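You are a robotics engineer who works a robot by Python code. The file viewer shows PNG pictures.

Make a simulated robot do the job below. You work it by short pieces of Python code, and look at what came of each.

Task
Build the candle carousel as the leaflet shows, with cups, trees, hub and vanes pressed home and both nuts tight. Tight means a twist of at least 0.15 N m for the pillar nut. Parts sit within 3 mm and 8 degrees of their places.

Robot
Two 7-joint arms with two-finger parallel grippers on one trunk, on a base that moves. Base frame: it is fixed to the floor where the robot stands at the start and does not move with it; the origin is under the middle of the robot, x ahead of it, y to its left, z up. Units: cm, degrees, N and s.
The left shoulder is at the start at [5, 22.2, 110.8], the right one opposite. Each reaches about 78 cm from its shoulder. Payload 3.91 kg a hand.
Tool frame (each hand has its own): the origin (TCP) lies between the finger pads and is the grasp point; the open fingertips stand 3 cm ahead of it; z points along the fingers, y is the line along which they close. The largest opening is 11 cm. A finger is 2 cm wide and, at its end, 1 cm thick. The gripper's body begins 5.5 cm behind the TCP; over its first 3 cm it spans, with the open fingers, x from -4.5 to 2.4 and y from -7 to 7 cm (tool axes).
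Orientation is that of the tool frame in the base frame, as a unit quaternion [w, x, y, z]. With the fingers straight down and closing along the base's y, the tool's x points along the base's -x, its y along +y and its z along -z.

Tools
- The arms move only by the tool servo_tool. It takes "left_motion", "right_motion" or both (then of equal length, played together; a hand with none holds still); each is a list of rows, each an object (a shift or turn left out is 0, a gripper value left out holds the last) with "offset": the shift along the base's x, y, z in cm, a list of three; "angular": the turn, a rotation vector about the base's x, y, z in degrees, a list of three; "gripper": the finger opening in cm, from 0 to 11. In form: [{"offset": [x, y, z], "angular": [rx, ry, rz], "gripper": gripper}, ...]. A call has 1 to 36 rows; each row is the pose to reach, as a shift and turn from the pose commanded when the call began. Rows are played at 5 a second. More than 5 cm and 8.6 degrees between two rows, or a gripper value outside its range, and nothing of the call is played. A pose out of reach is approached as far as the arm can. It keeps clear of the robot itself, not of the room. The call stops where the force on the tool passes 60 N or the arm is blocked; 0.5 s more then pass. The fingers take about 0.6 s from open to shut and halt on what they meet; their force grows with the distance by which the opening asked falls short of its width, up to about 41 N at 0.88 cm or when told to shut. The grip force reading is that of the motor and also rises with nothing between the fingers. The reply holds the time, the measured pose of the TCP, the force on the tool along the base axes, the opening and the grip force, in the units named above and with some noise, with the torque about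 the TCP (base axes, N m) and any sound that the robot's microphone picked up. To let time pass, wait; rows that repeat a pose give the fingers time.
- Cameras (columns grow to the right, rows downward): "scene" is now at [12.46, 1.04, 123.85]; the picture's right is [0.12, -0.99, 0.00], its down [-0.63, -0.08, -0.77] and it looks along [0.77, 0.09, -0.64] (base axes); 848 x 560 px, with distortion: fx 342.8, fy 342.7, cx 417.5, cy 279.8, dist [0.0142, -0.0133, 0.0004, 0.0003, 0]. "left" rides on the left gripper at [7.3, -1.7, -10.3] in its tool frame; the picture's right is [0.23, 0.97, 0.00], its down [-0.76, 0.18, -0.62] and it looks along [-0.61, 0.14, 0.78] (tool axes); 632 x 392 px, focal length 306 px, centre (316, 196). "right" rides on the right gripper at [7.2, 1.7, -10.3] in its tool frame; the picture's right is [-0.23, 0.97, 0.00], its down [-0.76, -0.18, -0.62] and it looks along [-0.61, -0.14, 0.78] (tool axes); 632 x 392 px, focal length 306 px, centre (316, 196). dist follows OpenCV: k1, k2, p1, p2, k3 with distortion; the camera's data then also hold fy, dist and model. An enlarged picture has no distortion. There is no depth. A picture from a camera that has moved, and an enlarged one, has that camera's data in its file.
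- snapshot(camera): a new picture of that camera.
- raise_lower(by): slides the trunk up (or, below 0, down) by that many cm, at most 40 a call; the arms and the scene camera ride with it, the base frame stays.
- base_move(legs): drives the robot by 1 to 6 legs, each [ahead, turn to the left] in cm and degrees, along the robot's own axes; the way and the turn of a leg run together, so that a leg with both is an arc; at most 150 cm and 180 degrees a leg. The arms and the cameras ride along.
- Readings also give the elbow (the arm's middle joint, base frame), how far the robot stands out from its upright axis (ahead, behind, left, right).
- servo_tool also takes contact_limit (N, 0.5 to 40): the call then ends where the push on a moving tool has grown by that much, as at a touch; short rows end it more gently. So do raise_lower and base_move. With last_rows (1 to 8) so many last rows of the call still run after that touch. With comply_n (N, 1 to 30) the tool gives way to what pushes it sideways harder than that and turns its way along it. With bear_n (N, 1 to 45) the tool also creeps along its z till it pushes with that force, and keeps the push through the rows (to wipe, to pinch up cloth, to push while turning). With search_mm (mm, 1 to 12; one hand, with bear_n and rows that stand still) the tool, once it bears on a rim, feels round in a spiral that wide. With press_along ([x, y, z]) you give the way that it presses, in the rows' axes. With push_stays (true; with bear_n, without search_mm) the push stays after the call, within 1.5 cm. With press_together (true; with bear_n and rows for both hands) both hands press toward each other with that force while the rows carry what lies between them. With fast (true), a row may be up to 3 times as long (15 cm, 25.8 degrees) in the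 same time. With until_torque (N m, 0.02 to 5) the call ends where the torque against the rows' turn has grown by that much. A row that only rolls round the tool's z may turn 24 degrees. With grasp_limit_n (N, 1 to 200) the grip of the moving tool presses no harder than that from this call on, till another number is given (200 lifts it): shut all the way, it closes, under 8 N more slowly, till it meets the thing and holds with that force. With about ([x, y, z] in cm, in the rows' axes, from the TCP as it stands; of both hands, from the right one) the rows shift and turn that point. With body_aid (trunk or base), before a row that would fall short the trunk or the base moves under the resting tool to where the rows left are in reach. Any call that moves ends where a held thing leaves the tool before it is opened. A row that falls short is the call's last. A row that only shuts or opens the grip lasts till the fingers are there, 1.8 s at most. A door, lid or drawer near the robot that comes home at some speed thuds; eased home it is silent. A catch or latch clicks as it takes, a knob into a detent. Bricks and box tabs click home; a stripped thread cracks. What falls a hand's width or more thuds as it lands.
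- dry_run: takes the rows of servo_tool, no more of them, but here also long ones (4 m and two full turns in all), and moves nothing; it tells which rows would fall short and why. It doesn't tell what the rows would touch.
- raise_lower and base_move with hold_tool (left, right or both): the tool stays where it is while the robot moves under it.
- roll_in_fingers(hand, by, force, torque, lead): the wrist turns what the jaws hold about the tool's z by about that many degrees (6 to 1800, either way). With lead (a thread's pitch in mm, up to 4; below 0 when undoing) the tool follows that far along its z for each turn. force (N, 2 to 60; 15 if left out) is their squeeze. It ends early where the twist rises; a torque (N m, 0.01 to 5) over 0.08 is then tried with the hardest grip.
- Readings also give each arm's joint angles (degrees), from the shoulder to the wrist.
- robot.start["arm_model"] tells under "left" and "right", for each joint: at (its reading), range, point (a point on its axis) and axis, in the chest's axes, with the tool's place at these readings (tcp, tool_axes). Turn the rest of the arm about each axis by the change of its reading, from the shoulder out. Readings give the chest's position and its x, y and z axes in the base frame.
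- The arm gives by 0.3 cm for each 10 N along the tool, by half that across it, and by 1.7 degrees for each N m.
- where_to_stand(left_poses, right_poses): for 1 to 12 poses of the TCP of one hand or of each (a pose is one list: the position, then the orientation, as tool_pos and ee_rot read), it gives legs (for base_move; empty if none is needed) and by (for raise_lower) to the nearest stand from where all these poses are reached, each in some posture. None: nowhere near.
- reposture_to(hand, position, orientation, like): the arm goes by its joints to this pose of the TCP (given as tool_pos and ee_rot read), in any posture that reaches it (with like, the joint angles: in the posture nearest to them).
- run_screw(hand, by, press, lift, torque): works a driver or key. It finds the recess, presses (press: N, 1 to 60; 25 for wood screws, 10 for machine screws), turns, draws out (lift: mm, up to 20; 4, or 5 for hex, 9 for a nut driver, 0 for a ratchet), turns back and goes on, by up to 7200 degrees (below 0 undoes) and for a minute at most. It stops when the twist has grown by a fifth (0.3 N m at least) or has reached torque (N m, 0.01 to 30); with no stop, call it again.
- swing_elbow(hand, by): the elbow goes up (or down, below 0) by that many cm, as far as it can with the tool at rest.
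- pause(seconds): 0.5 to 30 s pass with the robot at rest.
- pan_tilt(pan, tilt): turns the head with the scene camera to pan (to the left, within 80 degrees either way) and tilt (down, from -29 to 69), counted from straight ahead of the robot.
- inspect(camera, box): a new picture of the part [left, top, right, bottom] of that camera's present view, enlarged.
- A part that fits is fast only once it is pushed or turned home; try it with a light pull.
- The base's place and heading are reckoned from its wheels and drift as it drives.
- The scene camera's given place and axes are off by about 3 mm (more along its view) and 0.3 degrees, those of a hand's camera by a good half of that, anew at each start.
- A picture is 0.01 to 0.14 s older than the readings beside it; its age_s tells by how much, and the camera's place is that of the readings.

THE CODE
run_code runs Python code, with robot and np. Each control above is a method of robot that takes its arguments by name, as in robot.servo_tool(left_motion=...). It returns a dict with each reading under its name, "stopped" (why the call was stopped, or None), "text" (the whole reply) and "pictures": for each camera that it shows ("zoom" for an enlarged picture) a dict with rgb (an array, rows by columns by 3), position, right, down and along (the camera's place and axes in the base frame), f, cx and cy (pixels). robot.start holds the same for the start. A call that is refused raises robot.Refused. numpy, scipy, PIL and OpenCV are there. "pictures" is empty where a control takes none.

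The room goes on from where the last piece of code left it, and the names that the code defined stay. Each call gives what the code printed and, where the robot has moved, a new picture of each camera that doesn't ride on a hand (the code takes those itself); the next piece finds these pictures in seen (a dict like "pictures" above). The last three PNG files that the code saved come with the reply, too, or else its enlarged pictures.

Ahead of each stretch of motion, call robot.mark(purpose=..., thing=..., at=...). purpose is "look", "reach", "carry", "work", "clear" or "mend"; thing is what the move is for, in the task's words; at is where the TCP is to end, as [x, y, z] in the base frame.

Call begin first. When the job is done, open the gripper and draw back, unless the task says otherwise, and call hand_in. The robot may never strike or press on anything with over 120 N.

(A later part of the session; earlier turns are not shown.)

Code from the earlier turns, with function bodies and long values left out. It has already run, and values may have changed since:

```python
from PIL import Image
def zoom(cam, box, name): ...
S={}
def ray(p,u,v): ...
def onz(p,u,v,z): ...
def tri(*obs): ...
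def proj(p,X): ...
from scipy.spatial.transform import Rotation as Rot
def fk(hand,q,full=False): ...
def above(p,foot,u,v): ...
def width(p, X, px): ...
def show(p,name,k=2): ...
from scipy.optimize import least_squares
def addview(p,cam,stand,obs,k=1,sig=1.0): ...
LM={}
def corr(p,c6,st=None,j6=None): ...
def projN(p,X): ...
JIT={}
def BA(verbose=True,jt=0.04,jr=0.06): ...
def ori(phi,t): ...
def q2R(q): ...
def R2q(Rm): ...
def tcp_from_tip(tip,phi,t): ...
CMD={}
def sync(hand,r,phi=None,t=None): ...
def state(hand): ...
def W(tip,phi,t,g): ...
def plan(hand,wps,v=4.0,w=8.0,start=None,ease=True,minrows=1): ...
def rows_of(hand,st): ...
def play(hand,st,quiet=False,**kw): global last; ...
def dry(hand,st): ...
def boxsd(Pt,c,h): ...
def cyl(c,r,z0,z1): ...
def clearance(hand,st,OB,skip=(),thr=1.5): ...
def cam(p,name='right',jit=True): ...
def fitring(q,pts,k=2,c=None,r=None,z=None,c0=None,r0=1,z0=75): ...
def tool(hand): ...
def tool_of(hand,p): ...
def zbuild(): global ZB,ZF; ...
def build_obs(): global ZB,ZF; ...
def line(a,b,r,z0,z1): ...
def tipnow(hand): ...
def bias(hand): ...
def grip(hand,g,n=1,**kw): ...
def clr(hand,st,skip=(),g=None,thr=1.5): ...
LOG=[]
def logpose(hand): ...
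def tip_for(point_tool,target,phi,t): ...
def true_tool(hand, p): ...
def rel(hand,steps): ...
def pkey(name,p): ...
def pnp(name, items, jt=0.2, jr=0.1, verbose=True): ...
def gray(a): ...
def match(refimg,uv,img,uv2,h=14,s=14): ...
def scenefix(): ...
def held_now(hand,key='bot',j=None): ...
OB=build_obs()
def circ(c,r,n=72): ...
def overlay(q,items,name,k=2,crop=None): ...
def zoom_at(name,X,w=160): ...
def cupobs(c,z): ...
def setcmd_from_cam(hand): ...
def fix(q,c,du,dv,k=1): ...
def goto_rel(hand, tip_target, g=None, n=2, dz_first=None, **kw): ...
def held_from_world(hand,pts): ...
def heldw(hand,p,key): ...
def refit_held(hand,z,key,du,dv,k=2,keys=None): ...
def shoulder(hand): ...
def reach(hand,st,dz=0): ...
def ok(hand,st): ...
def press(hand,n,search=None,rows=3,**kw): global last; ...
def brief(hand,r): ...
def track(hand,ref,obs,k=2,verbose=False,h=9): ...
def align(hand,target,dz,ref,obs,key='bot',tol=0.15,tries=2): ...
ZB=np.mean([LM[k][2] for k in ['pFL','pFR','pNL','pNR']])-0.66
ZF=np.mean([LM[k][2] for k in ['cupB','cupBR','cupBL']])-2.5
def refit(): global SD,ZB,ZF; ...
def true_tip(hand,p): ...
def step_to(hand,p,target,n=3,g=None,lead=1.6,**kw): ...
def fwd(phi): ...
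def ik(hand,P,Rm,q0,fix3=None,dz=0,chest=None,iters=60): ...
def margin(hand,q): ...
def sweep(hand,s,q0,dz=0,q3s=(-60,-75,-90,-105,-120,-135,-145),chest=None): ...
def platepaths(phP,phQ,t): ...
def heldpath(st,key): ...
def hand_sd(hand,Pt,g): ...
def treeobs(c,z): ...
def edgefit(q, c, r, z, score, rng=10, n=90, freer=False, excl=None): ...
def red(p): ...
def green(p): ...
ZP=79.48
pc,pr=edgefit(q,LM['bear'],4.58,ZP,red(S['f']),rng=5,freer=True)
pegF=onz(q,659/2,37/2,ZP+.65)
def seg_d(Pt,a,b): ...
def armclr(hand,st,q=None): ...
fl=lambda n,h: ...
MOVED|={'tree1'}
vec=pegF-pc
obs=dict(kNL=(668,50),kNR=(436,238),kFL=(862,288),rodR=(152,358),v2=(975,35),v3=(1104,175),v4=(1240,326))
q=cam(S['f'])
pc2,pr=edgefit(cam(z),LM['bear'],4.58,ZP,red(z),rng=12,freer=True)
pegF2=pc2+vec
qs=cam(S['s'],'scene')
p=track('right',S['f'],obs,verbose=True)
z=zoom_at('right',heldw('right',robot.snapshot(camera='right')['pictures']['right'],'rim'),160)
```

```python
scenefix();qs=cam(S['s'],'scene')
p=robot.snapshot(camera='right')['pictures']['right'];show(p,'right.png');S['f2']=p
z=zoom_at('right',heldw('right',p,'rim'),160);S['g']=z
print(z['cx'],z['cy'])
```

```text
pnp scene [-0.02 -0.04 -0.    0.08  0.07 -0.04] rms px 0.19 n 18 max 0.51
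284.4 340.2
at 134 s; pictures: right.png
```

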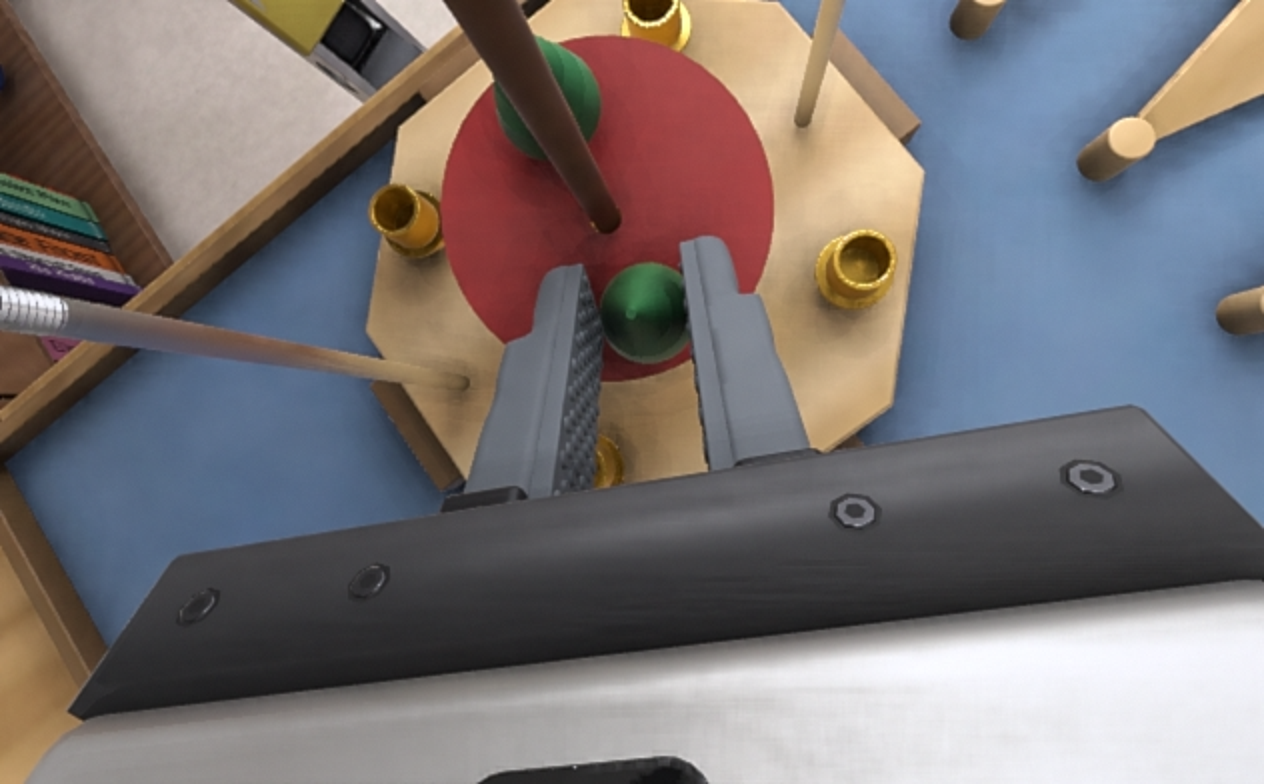

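```python
obs2=dict(kNR=(392,207),kFL=(868,257),v3=(1131,139))
j=pnp('right',[(S['f2'],obs2,2)],jt=0.12,jr=0.08)
qh=cam(S['f2']);qz=cam(S['g'])
tipF,e1=tri((qs,459,76),(qz,282,186));rimF,e2=tri((qs,455,260),(qz,316,184));print(tipF,e1,rimF,e2)
ax=(tipF-rimF)/np.linalg.norm(tipF-rimF);print('tree axis',ax,np.degrees(np.arccos(ax[2])),np.linalg.norm(tipF-rimF))
ps=[(169,420),(180,368),(215,325),(280,286),(360,267),(560,272),(640,303),(690,350),(709,412),(690,478),(640,528),(215,515),(180,470)]
phh=[(442,210),(452,160),(485,100),(600,36),(680,47),(740,100),(773,190),(764,270),(455,275),(495,335),(620,380),(680,363)]
def plate_res(x):
    c=x[:3];n=np.array([x[3],x[4],1]);n/=np.linalg.norm(n);out=[]
    for q,pts,k in[(qs,ps,1),(qh,phh,2)]:
        for u,v in pts:
            o,d=ray(q,u/k,v/k);X=o+d*((c-o)@n)/(d@n);out.append(np.linalg.norm(X-c)-4.58)
    return np.array(out)
s=least_squares(plate_res,[61.5,11.3,79.6,.25,0],loss='soft_l1',f_scale=.03);c=s.x[:3];n=np.array([s.x[3],s.x[4],1]);n/=np.linalg.norm(n)
print('plate',c,n,np.degrees(np.arccos(n[2])),np.abs(s.fun).max())
print('rel tilt',np.degrees(np.arccos(ax@n)),'tip over plate',(tipF-c)@n,'rim over plate',(rimF-c)@n,'radial',np.linalg.norm(np.cross(rimF-c,n)))
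o,d=ray(qs,421,248);tN=o+d*((c+5.3*n-o)@n)/(d@n);print('near tree tip radial if 5.3 high',np.linalg.norm(np.cross(tN-c,n)),tN, 'opposite',2*(c+5.3*n)-tN-tipF)
```

```text
pnp right [ 0.18 -0.09 -0.02  0.1  -0.05  0.08] rms px 0.95 n 3 max 1.65
[65.36 10.67 83.79] [0.02, 0.02] [64.66 10.94 79.83] [0.01, 0.01]
tree axis [ 0.17 -0.07  0.98] 10.785029346233507 4.029972538172914
plate [61.67 11.37 79.49] [ 0.24 -0.05  0.97] 14.397872599746437 0.18440672051096296
rel tilt 4.16936121020944 tip over plate 5.0994323461687765 rim over plate 1.0801251359968103 radial 2.84083435502807
near tree tip radial if 5.3 high 2.8044446629060453 [60.27 11.47 85.31] opposite [0.29 0.07 0.14]
at 134 s; pictures: none, as the robot has not moved
```

```python
foot=rimF-1.15*ax;Pt,Rt=true_tool('right',S['f2'])
rv=np.cross(ax,n);rv=rv/np.linalg.norm(rv)*5.0;print(rv,foot-Pt)
rows=[dict(offset=[0,0,0],angular=(rv*k).round(3).tolist()) for k in (.25,.5,.75,1,1,1)]
r=robot.servo_tool(right_motion=rows,about=(foot-Pt).round(3).tolist(),bear_n=20,press_along=(-n).round(3).tolist());last=r;brief('right',r);sync('right',r,phi=-27)
z=zoom_at('right',heldw('right',robot.snapshot(camera='right')['pictures']['right'],'rim'),160);show(z,'a.png',1)
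S['s']=zoom_at('scene',LM['bear']+[1,0,5],90);show(S['s'],'b.png',1)
```

```text
[-1.15  4.84  0.54] [-1.87  0.81 -4.59]
t 135.8 | pos [66.52, 10.42, 83.35] F [9.1, -2.0, 20.0] T [0.04, 0.13, 0.0] open 2.12 gf 41.1 q [77.0, 36.9, -97.5, 57.1, -49.5, 93.8, -117.2] cz 111.4
  >> ['heard: snap']
at 136 s; pictures: scene, a.png, b.png
```

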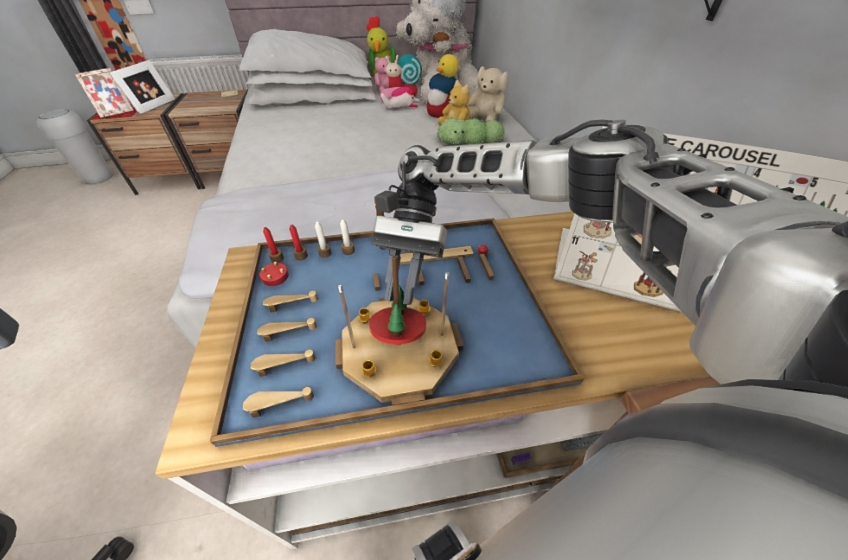

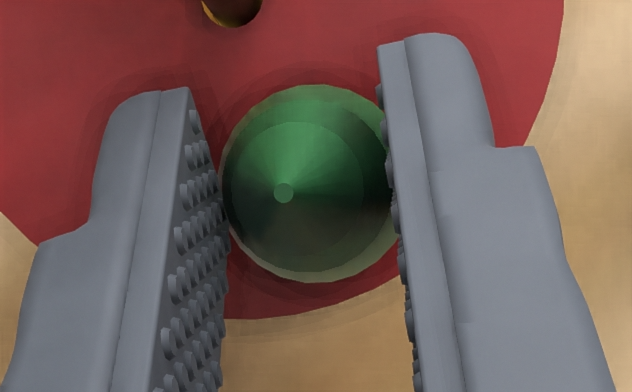

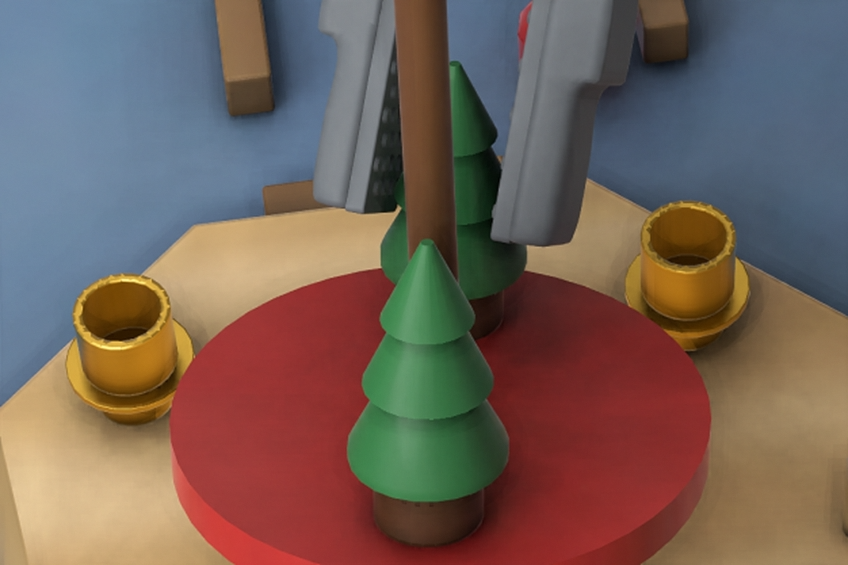

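```python
OB['tree1']=treeobs(pegF2,ZP)
robot.mark(purpose="clear",thing="second tree",at=(CMD['right']['P']+[3,-1,4]).tolist())
r=grip('right',3.4,n=2,quiet=True)
s0=state('right');t=-25;php=-172
tp_=np.array([*LM['pilR'][:2],LM['pilR'][2]-3.3])+0.3*fwd(php)
pre=tp_+[-2.6,-0.5,2.4]
robot.mark(purpose="reach",thing="first pillar",at=tcp_from_tip(tp_,php,t).tolist())
st=plan('right',[W(s0[:3]+[1.2,-.4,3],-27,-45,3.4),W([69.5,8.5,87],-45,-38,3.4),W([77,6,88],-110,-25,3.4),W(pre,php,t,3.4)])
print(len(st),clr('right',np.vstack([st,[W(tp_,php,t,3.4)]]),thr=1.6),reach('right',st).max());armclr('right',st)
hv=np.array([*LM['rodR'][:2],LM['rodR'][2]+1+9.75]);ph3=-158
car=np.array([W(tp_,php,t,2),W(tp_+[0,0,4],php,t,2),W([75,5,99],-165,t,2),W(hv,ph3,t,2),W(hv-[0,0,15.8],ph3,t,2)])
print(clr('right',car[-2:],thr=2.5),reach('right',car))
r=robot.dry_run(right_motion=rows_of('right',np.vstack([st,car])));print(r['text'])
ok('right',st)
r=play('right',st);p=logpose('right');S['f']=p
overlay(cam(p),[(LM['pilR'],.92,'cyan'),(fl('pilR',0),.9,'cyan')],'right.png')
scenefix();S['s']=zoom_at('scene',LM['bear']+[0,0,7],130);show(S['s'],'b.png',1)
```

```text
21 {('pilR', 'finger'): (0.7, 20.7), ('tree1', 'finger'): (0.88, 0.0)} 52.8
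arm clear 10.7 end q [  96.   42. -114.   71.  -98.   54.   47.] elbow [ 59. -15. 113.]
{('rodR', 'finger'): (0.71, 1.0)} [52.9 52.3 38.1 26.2 25.7]
every row is in reach
t 142.1 | pos [85.24, 7.08, 86.68] F [0.1, -0.2, -0.2] T [-0.04, -0.02, 0.01] open 3.37 gf 0.0 q [93.7, 43.3, -112.1, 72.3, -99.7, 53.5, 48.5] cz 111.54
  cmd-meas [0.46 0.   1.  ] [-1.19 -0.39  0.3 ]
vs cmd: read [-0.46 -0.   -1.  ] cam [-0.62  0.05 -0.96] fk [-0.44  0.   -1.12] rot cam [ 0.92  0.32 -0.41]
pnp scene [-0.03 -0.03  0.02  0.06  0.07 -0.04] rms px 0.28 n 25 max 1.21
at 142 s; pictures: scene, right.png, b.png
```

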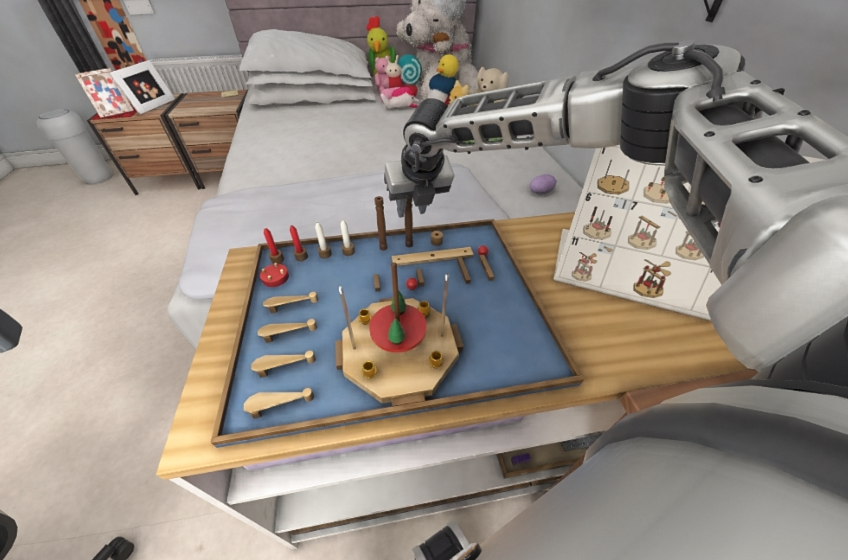

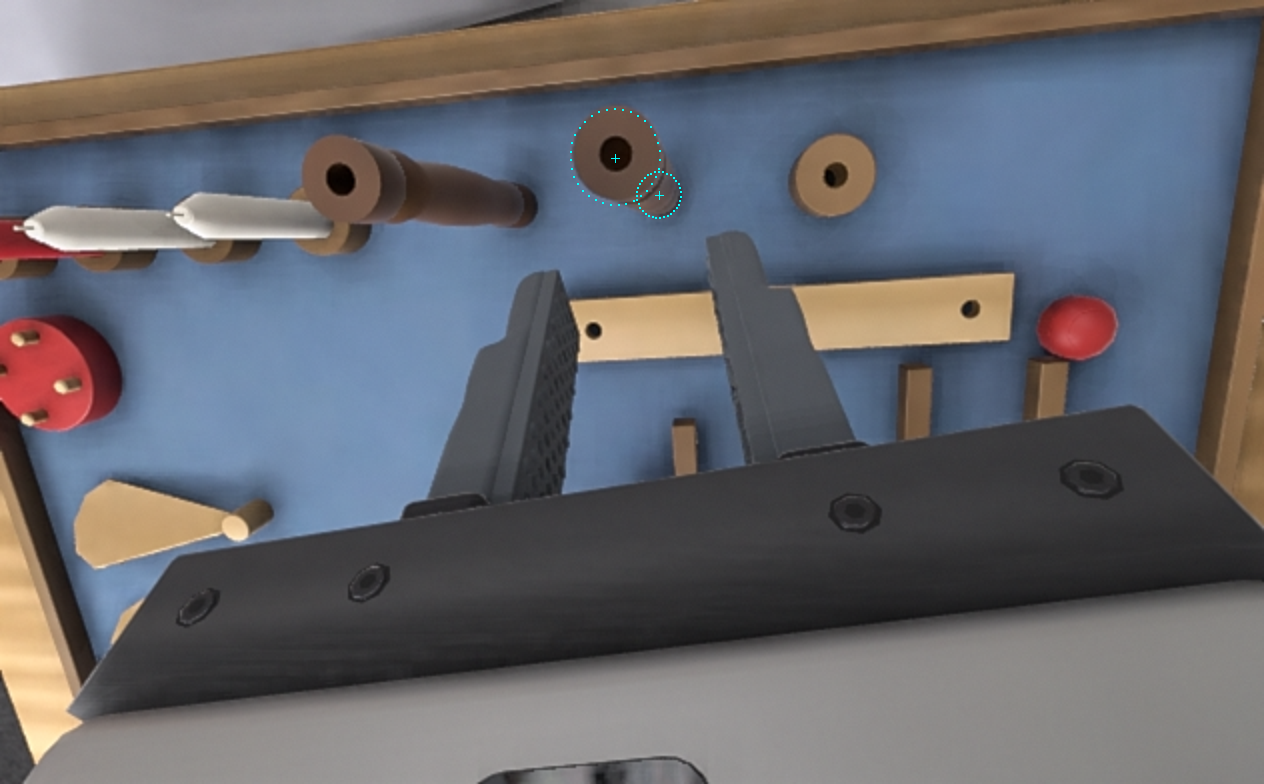

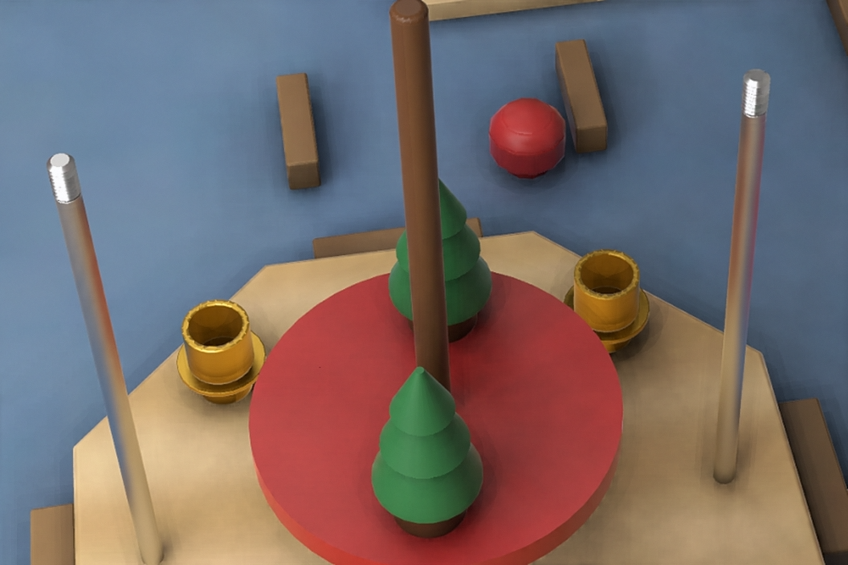

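```python
def resync(hand):
    l=LOG[-1];c=CMD[hand];c['P']=(l['read']+l['fk'])/2
    Rm=Rot.from_matrix([l['Rc'],q2R(last[hand+'_ee_rot'])]).mean().as_matrix();c['R']=Rm
resync('right')
obs=dict(pilR=(616,153),pilL=(340,179),bL=(594,330),bR=(970.5,309),nut2=(1077,327),v4=(235,527),h2=(18,339),h3=(61,386),h4=(28,419),c4=(167,214),c3=(13,227))
addview(S['f'],'right',1,obs,k=2,sig=0.7);refit();print(LM['pilR'],LM['pilL'],LM['rodR'],ZB,ZF,JIT[pkey('right',S['f'])])
tp_=np.array([*LM['pilR'][:2],LM['pilR'][2]-3.3])+0.3*fwd(php)
def step_abs(hand,p,target,phi,t,n=3,g=None,lead=1.0,**kw):
    # goes to target (tip) with orientation ori(phi,t), correcting by the offset seen in picture p
    Pt,Rt=true_tool(hand,p);c=CMD[hand];dP=Pt-c['P']
    s0=state(hand);tg=np.array(target)-dP
    fr={1:[1],2:[.65,1],3:[.45,.85,1],4:[.3,.65,.9,1]}[n];d=tg-s0[:3]
    st=np.array([W(s0[:3]+d*[min(1,f*lead),min(1,f*lead),f],s0[3]+(phi-s0[3])*min(1,f*1.5),s0[4]+(t-s0[4])*min(1,f*1.5),s0[5] if g is None else g) for f in fr])
    play(hand,st,**kw);Rm=ori(phi,t);return np.array(target)-3*Rm[:,2],Rm
Pt,Rt=step_abs('right',S['f'],tp_,php,t,quiet=True)
p=logpose('right');Rt=LOG[-1]['Rc']
r=grip('right',0)
assert 1.4<r['right_opening']<1.95
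HELD={k:(np.array(v)-Pt)@Rt for k,v in dict(top=LM['pilR'],bot=fl('pilR',0)).items()};print(HELD)
MOVED|={'pilR'};del OB['pilR']
s0=state('right')
hov=tip_for(HELD['bot'],LM['rodR']+[0,0,1.2],ph3,t)
robot.mark(purpose="carry",thing="first pillar onto the right rod",at=tcp_from_tip(hov-[0,0,16],ph3,t).tolist())
st=plan('right',[W(s0[:3]+[-.3,0,3],php,t,0),W([80,5.5,95],-168,t,0),W([69,4,101],-162,t,0),W(hov,ph3,t,0)])
print(len(st),clr('right',st,g=1.8),heldpath(st,'bot')[-5:]);ok('right',st)
r=play('right',st);p=logpose('right');S['f']=p;show(p,'right.png')
z=zoom_at('right',heldw('right',p,'bot'),130);S['g']=z
overlay(cam(z),[(heldw('right',z,'top'),.33,'cyan'),(heldw('right',z,'top'),.92,'cyan'),(heldw('right',z,'bot'),.9,'yellow')],'a.png',k=1)
S['s']=zoom_at('scene',LM['rodR']+[0,0,1],70);show(S['s'],'b.png',1)
```

```text
[89.25  7.79 85.88] [88.74 13.78 85.87] [62.    3.88 89.56] 74.77449171225553 72.8079572986701 [-0.07  0.   -0.04 -0.02  0.01  0.05]
vs cmd: read [-0.02 -0.05 -0.04] cam [-0.15 -0.01 -0.1 ] fk [ 0.01 -0.03 -0.21] rot cam [-0.15 -0.06  0.37]
t 143.7 | pos [88.54, 7.51, 85.22] F [0.4, 0.3, 0.8] T [-0.01, -0.02, 0.0] open 1.62 gf 41.0 q [89.4, 37.0, -110.2, 58.1, -95.6, 51.9, 39.3] cz 111.54
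  cmd-meas [0.02 0.02 0.02] [ 0.19  0.13 -0.33]
{'top': array([ 1.12,  0.01, -0.12]), 'bot': array([-4.41, -0.03, 11.73])}
11 {} [[74.01  4.39 89.4 ]
 [70.73  3.99 90.93]
 [67.1   3.9  91.22]
 [63.44  3.88 91.  ]
 [62.    3.88 90.76]]
t 146.4 | pos [61.19, 3.4, 103.28] F [-0.3, -0.2, -1.5] T [-0.03, 0.02, -0.01] open 1.62 gf 41.3 q [123.7, 71.3, -104.7, 133.9, -92.2, 82.7, 60.5] cz 111.28
  cmd-meas [-0.04  0.02 -0.03] [ 0.09  0.09 -0.42]
vs cmd: read [ 0.04 -0.02  0.03] cam [-0.15 -0.04 -0.1 ] fk [ 0.02 -0.07 -0.  ] rot cam [-0.13 -0.21  0.3 ]
at 146 s; pictures: scene, right.png, a.png, b.png
```

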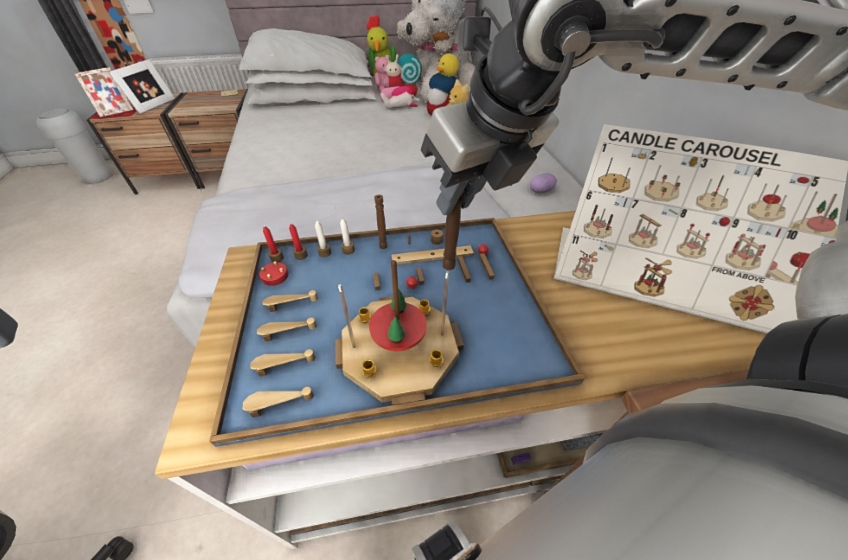

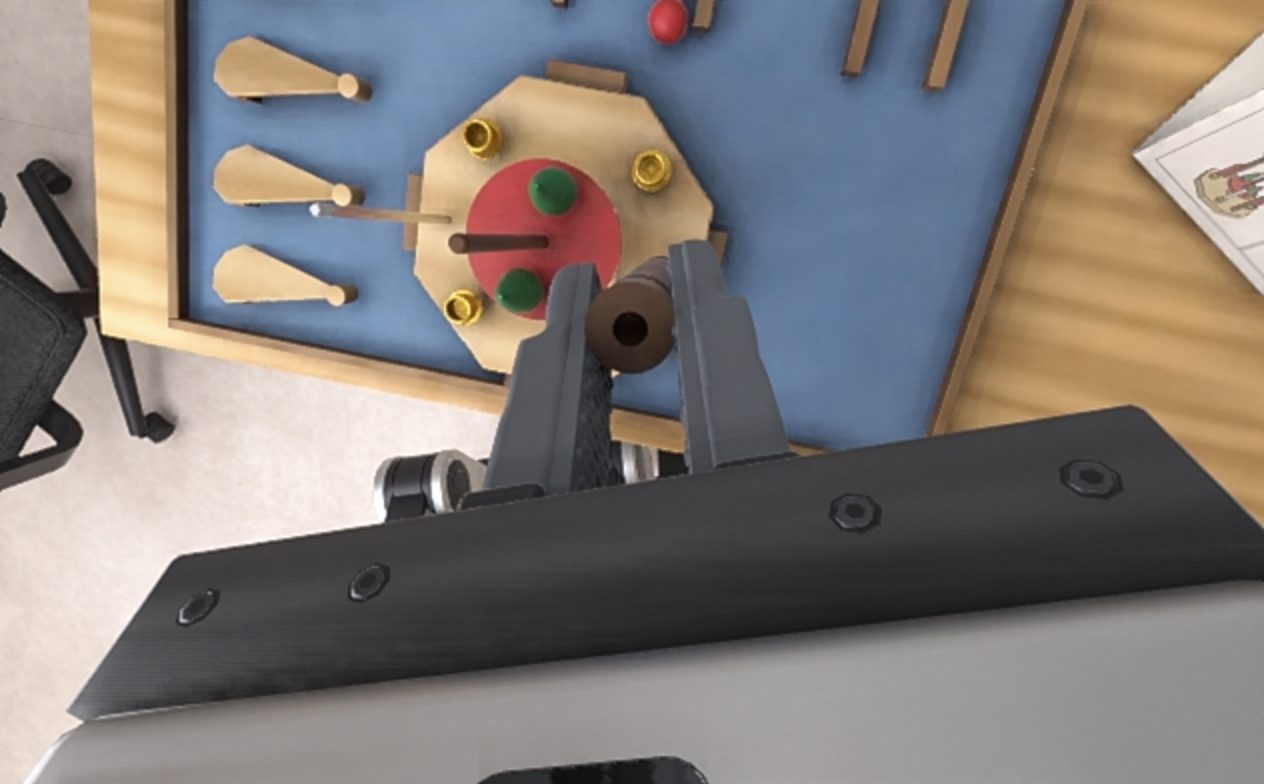

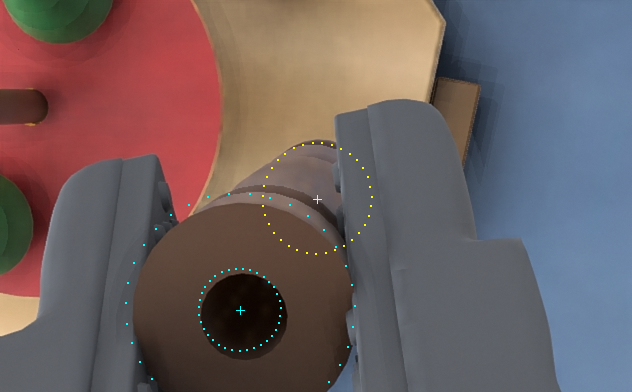

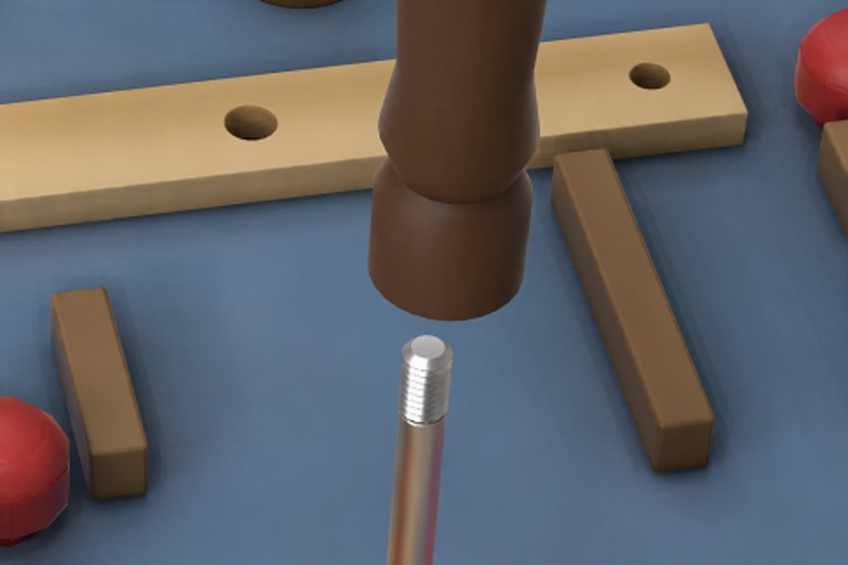

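```python
obs=dict(kFL=(477,136),kFR=(650,171),kNL=(456,309),rodL=(313.5,211),nut1=(667.5,20),v1=(336,296),v3=(348,85))
j=pnp('right',[(S['f'],obs,2)],jt=0.12,jr=0.08)
scenefix();qs=cam(S['s'],'scene');qz=cam(S['g'])
print('rod px',projN(qs,LM['rodR']),'pred bot',projN(qs,heldw('right',S['f'],'bot')),heldw('right',S['f'],'bot')-LM['rodR'])
dpx=projN(qs,LM['rodR'])-[427.5,346]
X,e=tri((qs,446.5+dpx[0],266.5+dpx[1]),(qz,319.5,194));print(X-LM['rodR'],e)
top=onz(qz,244,316.5,heldw('right',S['f'],'top')[2]);print('top',top-LM['rodR'])
```

```text
pnp right [ 0.11 -0.04 -0.01  0.04  0.02  0.02] rms px 0.62 n 7 max 1.48
pnp scene [-0.03 -0.04  0.02  0.07  0.06 -0.05] rms px 0.24 n 24 max 0.78
rod px [427.69 346.84] pred bot [440.94 278.18] [-0.   -0.09  1.1 ]
[ 0.09 -0.13  1.18] [0.03, 0.03]
top [-0.06 -0.14 14.17]
at 146 s; pictures: 408_zoom.png, 409_zoom.png, 410_zoom.png
```

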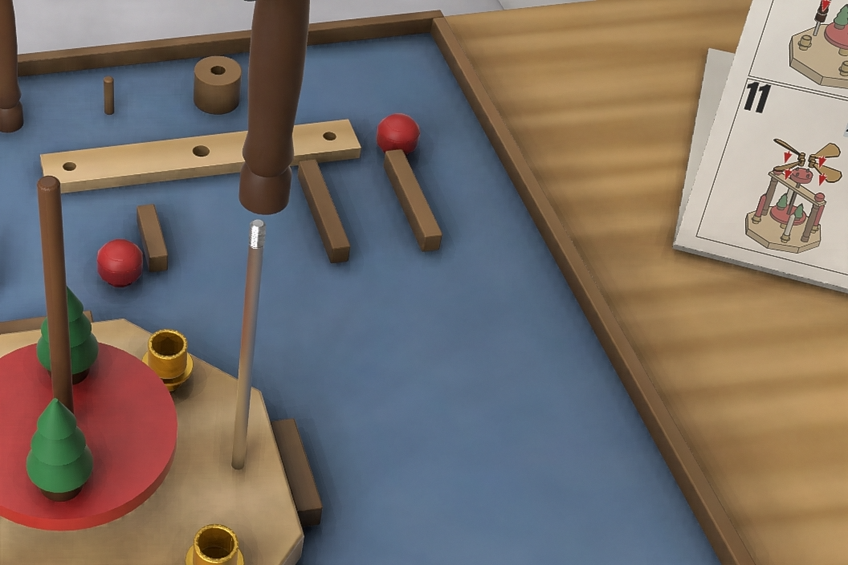

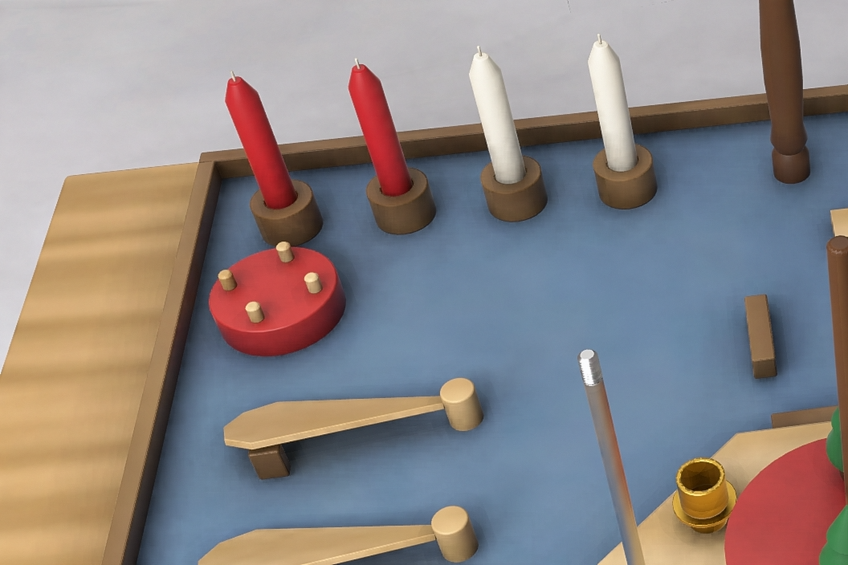

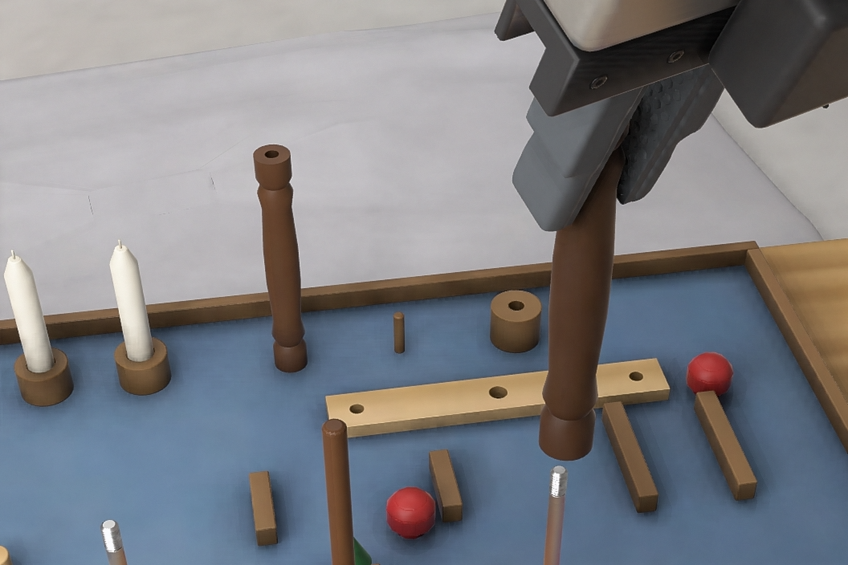

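```python
_sf=scenefix
def scenefix():
    it=_sf();Image.new('RGB',(8,8)).save('x.png');return it
def slide_rows(hand,p,bot,top,axis_xy,zs,t_fix=True):
    # bot, top: measured world points of the held part; returns states that put both on the axis, bot at heights zs
    Pt,Rt=true_tool(hand,p);c=CMD[hand];s0=state(hand);tip=Pt+3*Rt[:,2]
    f=fwd(s0[3]);lean=np.degrees(((top-bot)@f)/(top[2]-bot[2])) if t_fix else 0
    dR=ori(s0[3],s0[4]-lean)@ori(s0[3],s0[4]).T;print('lean',lean,'check',dR@(top-bot))
    out=[]
    for z in zs:
        tipw=np.array([*axis_xy[:2],z])+dR@(tip-bot)
        out.append(W(s0[:3]+tipw-tip,s0[3],s0[4]-lean,s0[5]))
    return np.array(out)
zr=LM['rodR'][2]
zs=[zr+.7,zr+.25,zr-.15,zr-.6,zr-1.3]+list(np.arange(zr-2.3,ZB+.9,-1.0))+[ZB+.5,ZB+.15,ZB-.15,ZB-.45]
st=slide_rows('right',S['f'],X,top,LM['rodR'],zs)
r=play('right',st,contact_limit=6)
p=logpose('right');print('bot',heldw('right',p,'bot')-LM['rodR']*[1,1,0]-[0,0,ZB])
S['s']=zoom_at('scene',LM['rodR']-[0,0,8],130);show(S['s'],'b.png',1)
```

```text
lean -0.6150469773118677 check [-0.03  0.05 12.98]
t 153.9 | pos [61.32, 3.54, 87.16] F [-0.2, -1.9, 0.4] T [0.1, -0.06, -0.03] open 1.62 gf 41.3 q [100.7, 69.5, -119.0, 134.6, -125.1, 64.8, 72.4] cz 111.45
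  >> ["stopped in row 21 (right hand): the force on the tool changed by as much as was asked; the commanded pose now lies on the row's line, as far along as the tool got"]
vs cmd: read [0. 0. 0.] cam [-0.24  0.08  0.06] fk [ 0.03  0.1  -0.05] rot cam [-0.02 -0.18  0.02]
bot [-0.17  0.1  -0.05]
at 154 s; pictures: scene, b.png
```

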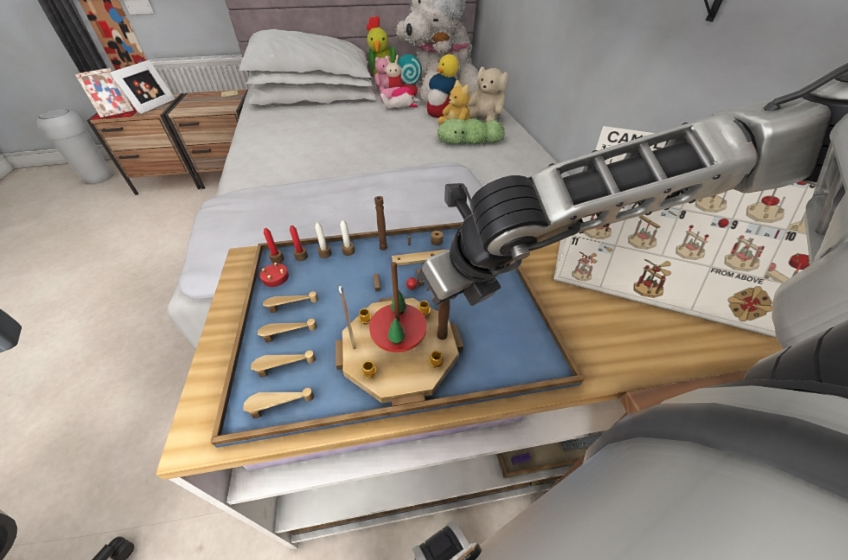

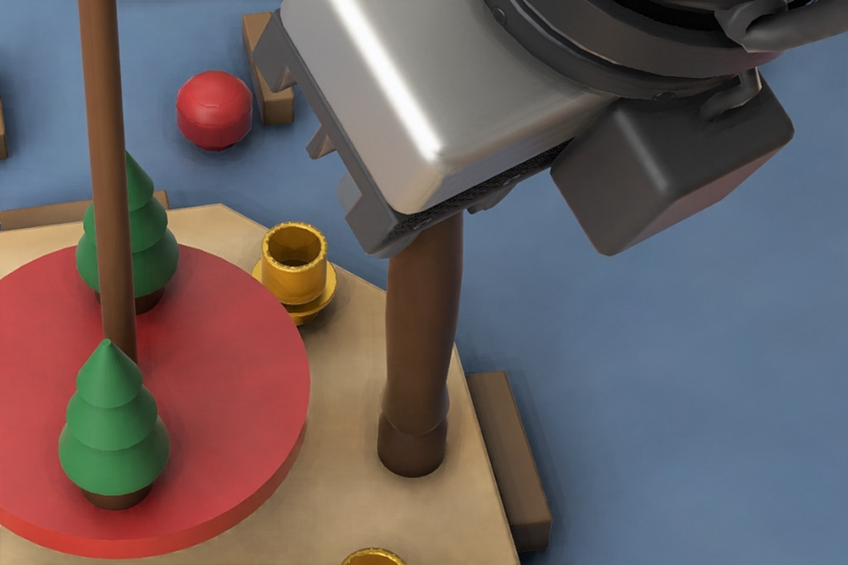

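```python
OB['pilR']=cyl(LM['rodR'],.92,ZB,ZB+13.05);OB['pin1']=cyl(LM['pilR'],.3,ZF,ZF+2.5)
robot.mark(purpose="clear",thing="first pillar",at=(CMD['right']['P']+[0,0,7]).tolist())
r=grip('right',3.2,quiet=True)
s0=state('right')
tp_=np.array([*LM['pilL'][:2],LM['pilL'][2]-3.3])+0.3*fwd(php);pre=tp_+[-2.6,-0.5,2.4]
robot.mark(purpose="reach",thing="second pillar",at=tcp_from_tip(tp_,php,t).tolist())
st=plan('right',[W(s0[:3]+[0,0,3.5],ph3,t,3.3),W(s0[:3]+[1.5,.5,7.2],ph3,t,3.4),W([74,8.5,91],-165,t,3.4),W(pre,php,t,3.4)])
print(len(st),clr('right',np.vstack([st,[W(tp_,php,t,3.4)]]),thr=1.6),reach('right',st).max());armclr('right',st);ok('right',st)
r=play('right',st);p=logpose('right');S['f']=p
overlay(cam(p),[(LM['pilL'],.92,'cyan'),(fl('pilL',0),.9,'cyan')],'right.png')
```

```text
10 {('pilR', 'finger'): (0.7, 0.3), ('pilL', 'finger'): (0.78, 9.7), ('rodR', 'finger'): (1.31, 0.7)} 51.3
arm clear 13.4 end q [  94.   34. -111.   66.  -99.   57.   51.] elbow [ 60. -11. 112.]
t 157.2 | pos [84.94, 13.08, 87.83] F [-0.5, 0.1, 0.0] T [0.0, 0.01, 0.0] open 3.41 gf 0.1 q [92.4, 34.0, -108.8, 66.6, -101.5, 57.9, 52.0] cz 111.7
  cmd-meas [ 0.25 -0.02 -0.15] [0.04 0.34 0.24]
vs cmd: read [-0.25  0.02  0.15] cam [-0.47  0.07 -0.02] fk [-0.1   0.07  0.04] rot cam [-0.18 -0.34 -0.34]
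at 157 s; pictures: scene, right.png
```

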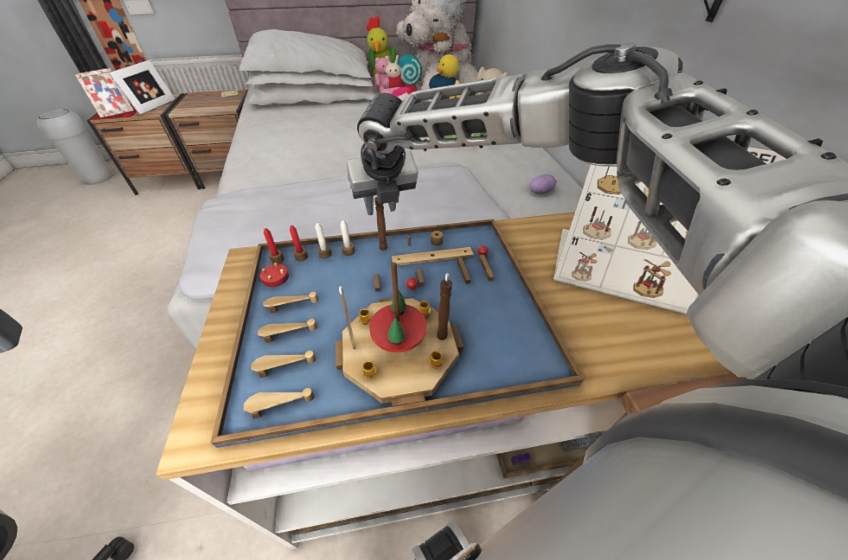

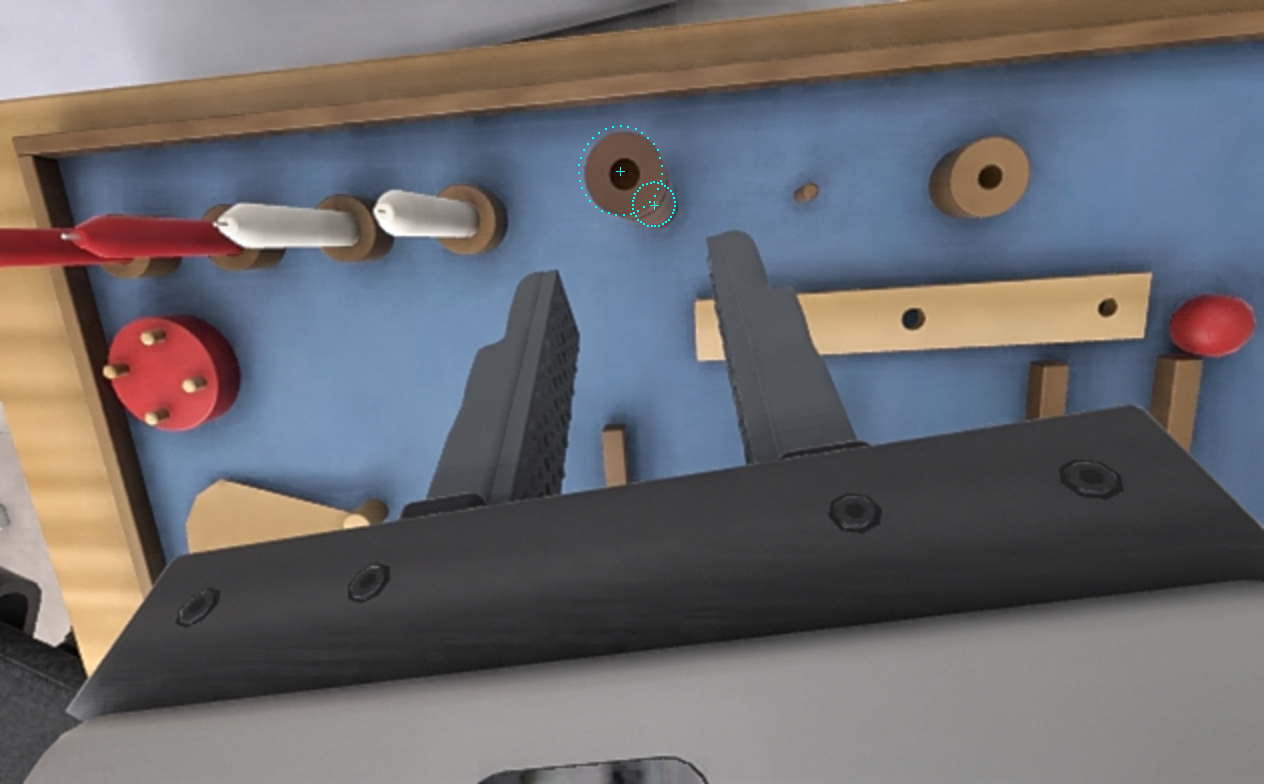

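```python
resync('right')
obs=dict(pilL=(624.5,174),bC=(913.5,318.5),bR=(1107.5,307),nut2=(1212,325),h2=(146,338),h1=(109,372),h3=(188,385),h4=(150,419),c4=(379,211),c3=(214,224),c2=(62,237))
addview(S['f'],'right',1,obs,k=2,sig=0.7);refit();print(LM['pilL'],LM['rodL'],ZB,ZF,JIT[pkey('right',S['f'])])
tp_=np.array([*LM['pilL'][:2],LM['pilL'][2]-3.3])+0.3*fwd(php)
Pt,Rt=step_abs('right',S['f'],tp_,php,t,quiet=True)
p=logpose('right');Rt=LOG[-1]['Rc']
r=grip('right',0)
assert 1.4<r['right_opening']<1.95
HELD={k:(np.array(v)-Pt)@Rt for k,v in dict(top=LM['pilL'],bot=fl('pilL',0)).items()};print(HELD)
MOVED|={'pilL'};del OB['pilL'];OB['pin2']=cyl(LM['pilL'],.3,ZF,ZF+2.5)
s0=state('right');ph3=-198
hov=tip_for(HELD['bot'],LM['rodL']+[0,0,1.2],ph3,t)
robot.mark(purpose="carry",thing="second pillar onto the left rod",at=tcp_from_tip(hov-[0,0,16],ph3,t).tolist())
st1=rel('right',[[0,0,1.2],[0,0,3.4]])
st=np.vstack([st1,plan('right',[W(s0[:3]+[-2,.8,7],php-2,t,0),W([79,17,96.5],-181,t,0),W([68,19,101],-192,t,0),W(hov,ph3,t,0)],start=st1[-1])])
dn=np.array([W(hov-[0,0,z],ph3,t,0) for z in (5,10,13,16)])
print(len(st),clr('right',np.vstack([st,dn]),g=1.8,thr=2.5),heldpath(st,'bot')[-4:]);armclr('right',np.vstack([st,dn]));ok('right',np.vstack([st,dn]))
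r=play('right',st);p=logpose('right');S['f']=p;show(p,'right.png')
z=zoom_at('right',heldw('right',p,'bot'),130);S['g']=z
overlay(cam(z),[(heldw('right',z,'top'),.35,'cyan'),(heldw('right',z,'top'),.88,'cyan'),(heldw('right',z,'bot'),.88,'yellow')],'a.png',k=1)
S['s']=zoom_at('scene',LM['rodL']+[0,0,1],70);show(S['s'],'b.png',1)
```

```text
[88.73 13.77 85.86] [60.72 18.87 89.54] 74.7735170273634 72.8015439407821 [ 0.03  0.08  0.07 -0.05 -0.02  0.06]
vs cmd: read [ 0.08  0.08 -0.06] cam [-0.07  0.23 -0.01] fk [0.19 0.11 0.05] rot cam [0.   0.13 0.37]
t 158.8 | pos [88.03, 13.54, 85.25] F [0.4, 0.6, -0.1] T [0.01, 0.0, 0.0] open 1.58 gf 41.1 q [87.3, 28.0, -106.6, 51.2, -97.2, 54.9, 41.5] cz 111.7
  cmd-meas [ 0.02 -0.07  0.07] [ 0.03 -0.23 -0.49]
{'top': array([ 1.12,  0.01, -0.12]), 'bot': array([-4.37,  0.01, 11.72])}
12 {('rodL', 'finger'): (0.6, 15.0), ('spin', 'body'): (2.42, 15.0)} [[69.92 18.89 90.99]
 [66.09 19.03 91.24]
 [62.24 18.96 91.  ]
 [60.72 18.87 90.74]]
arm clear 11.1 end q [ 100.   22. -115.  110. -109.   82.  130.] elbow [ 60.  -4. 116.]
t 161.7 | pos [59.65, 19.13, 103.11] F [-1.0, 0.3, -1.3] T [-0.03, -0.03, 0.02] open 1.61 gf 40.7 q [117.5, 24.9, -103.5, 109.1, -88.6, 93.0, 118.5] cz 111.55
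  cmd-meas [ 0.1  -0.02  0.1 ] [ 0.04 -0.24 -0.24]
vs cmd: read [-0.1   0.02 -0.1 ] cam [-0.2   0.11 -0.14] fk [-0.02  0.11 -0.13] rot cam [-0.06  0.18  0.23]
at 162 s; pictures: scene, right.png, a.png, b.png
```

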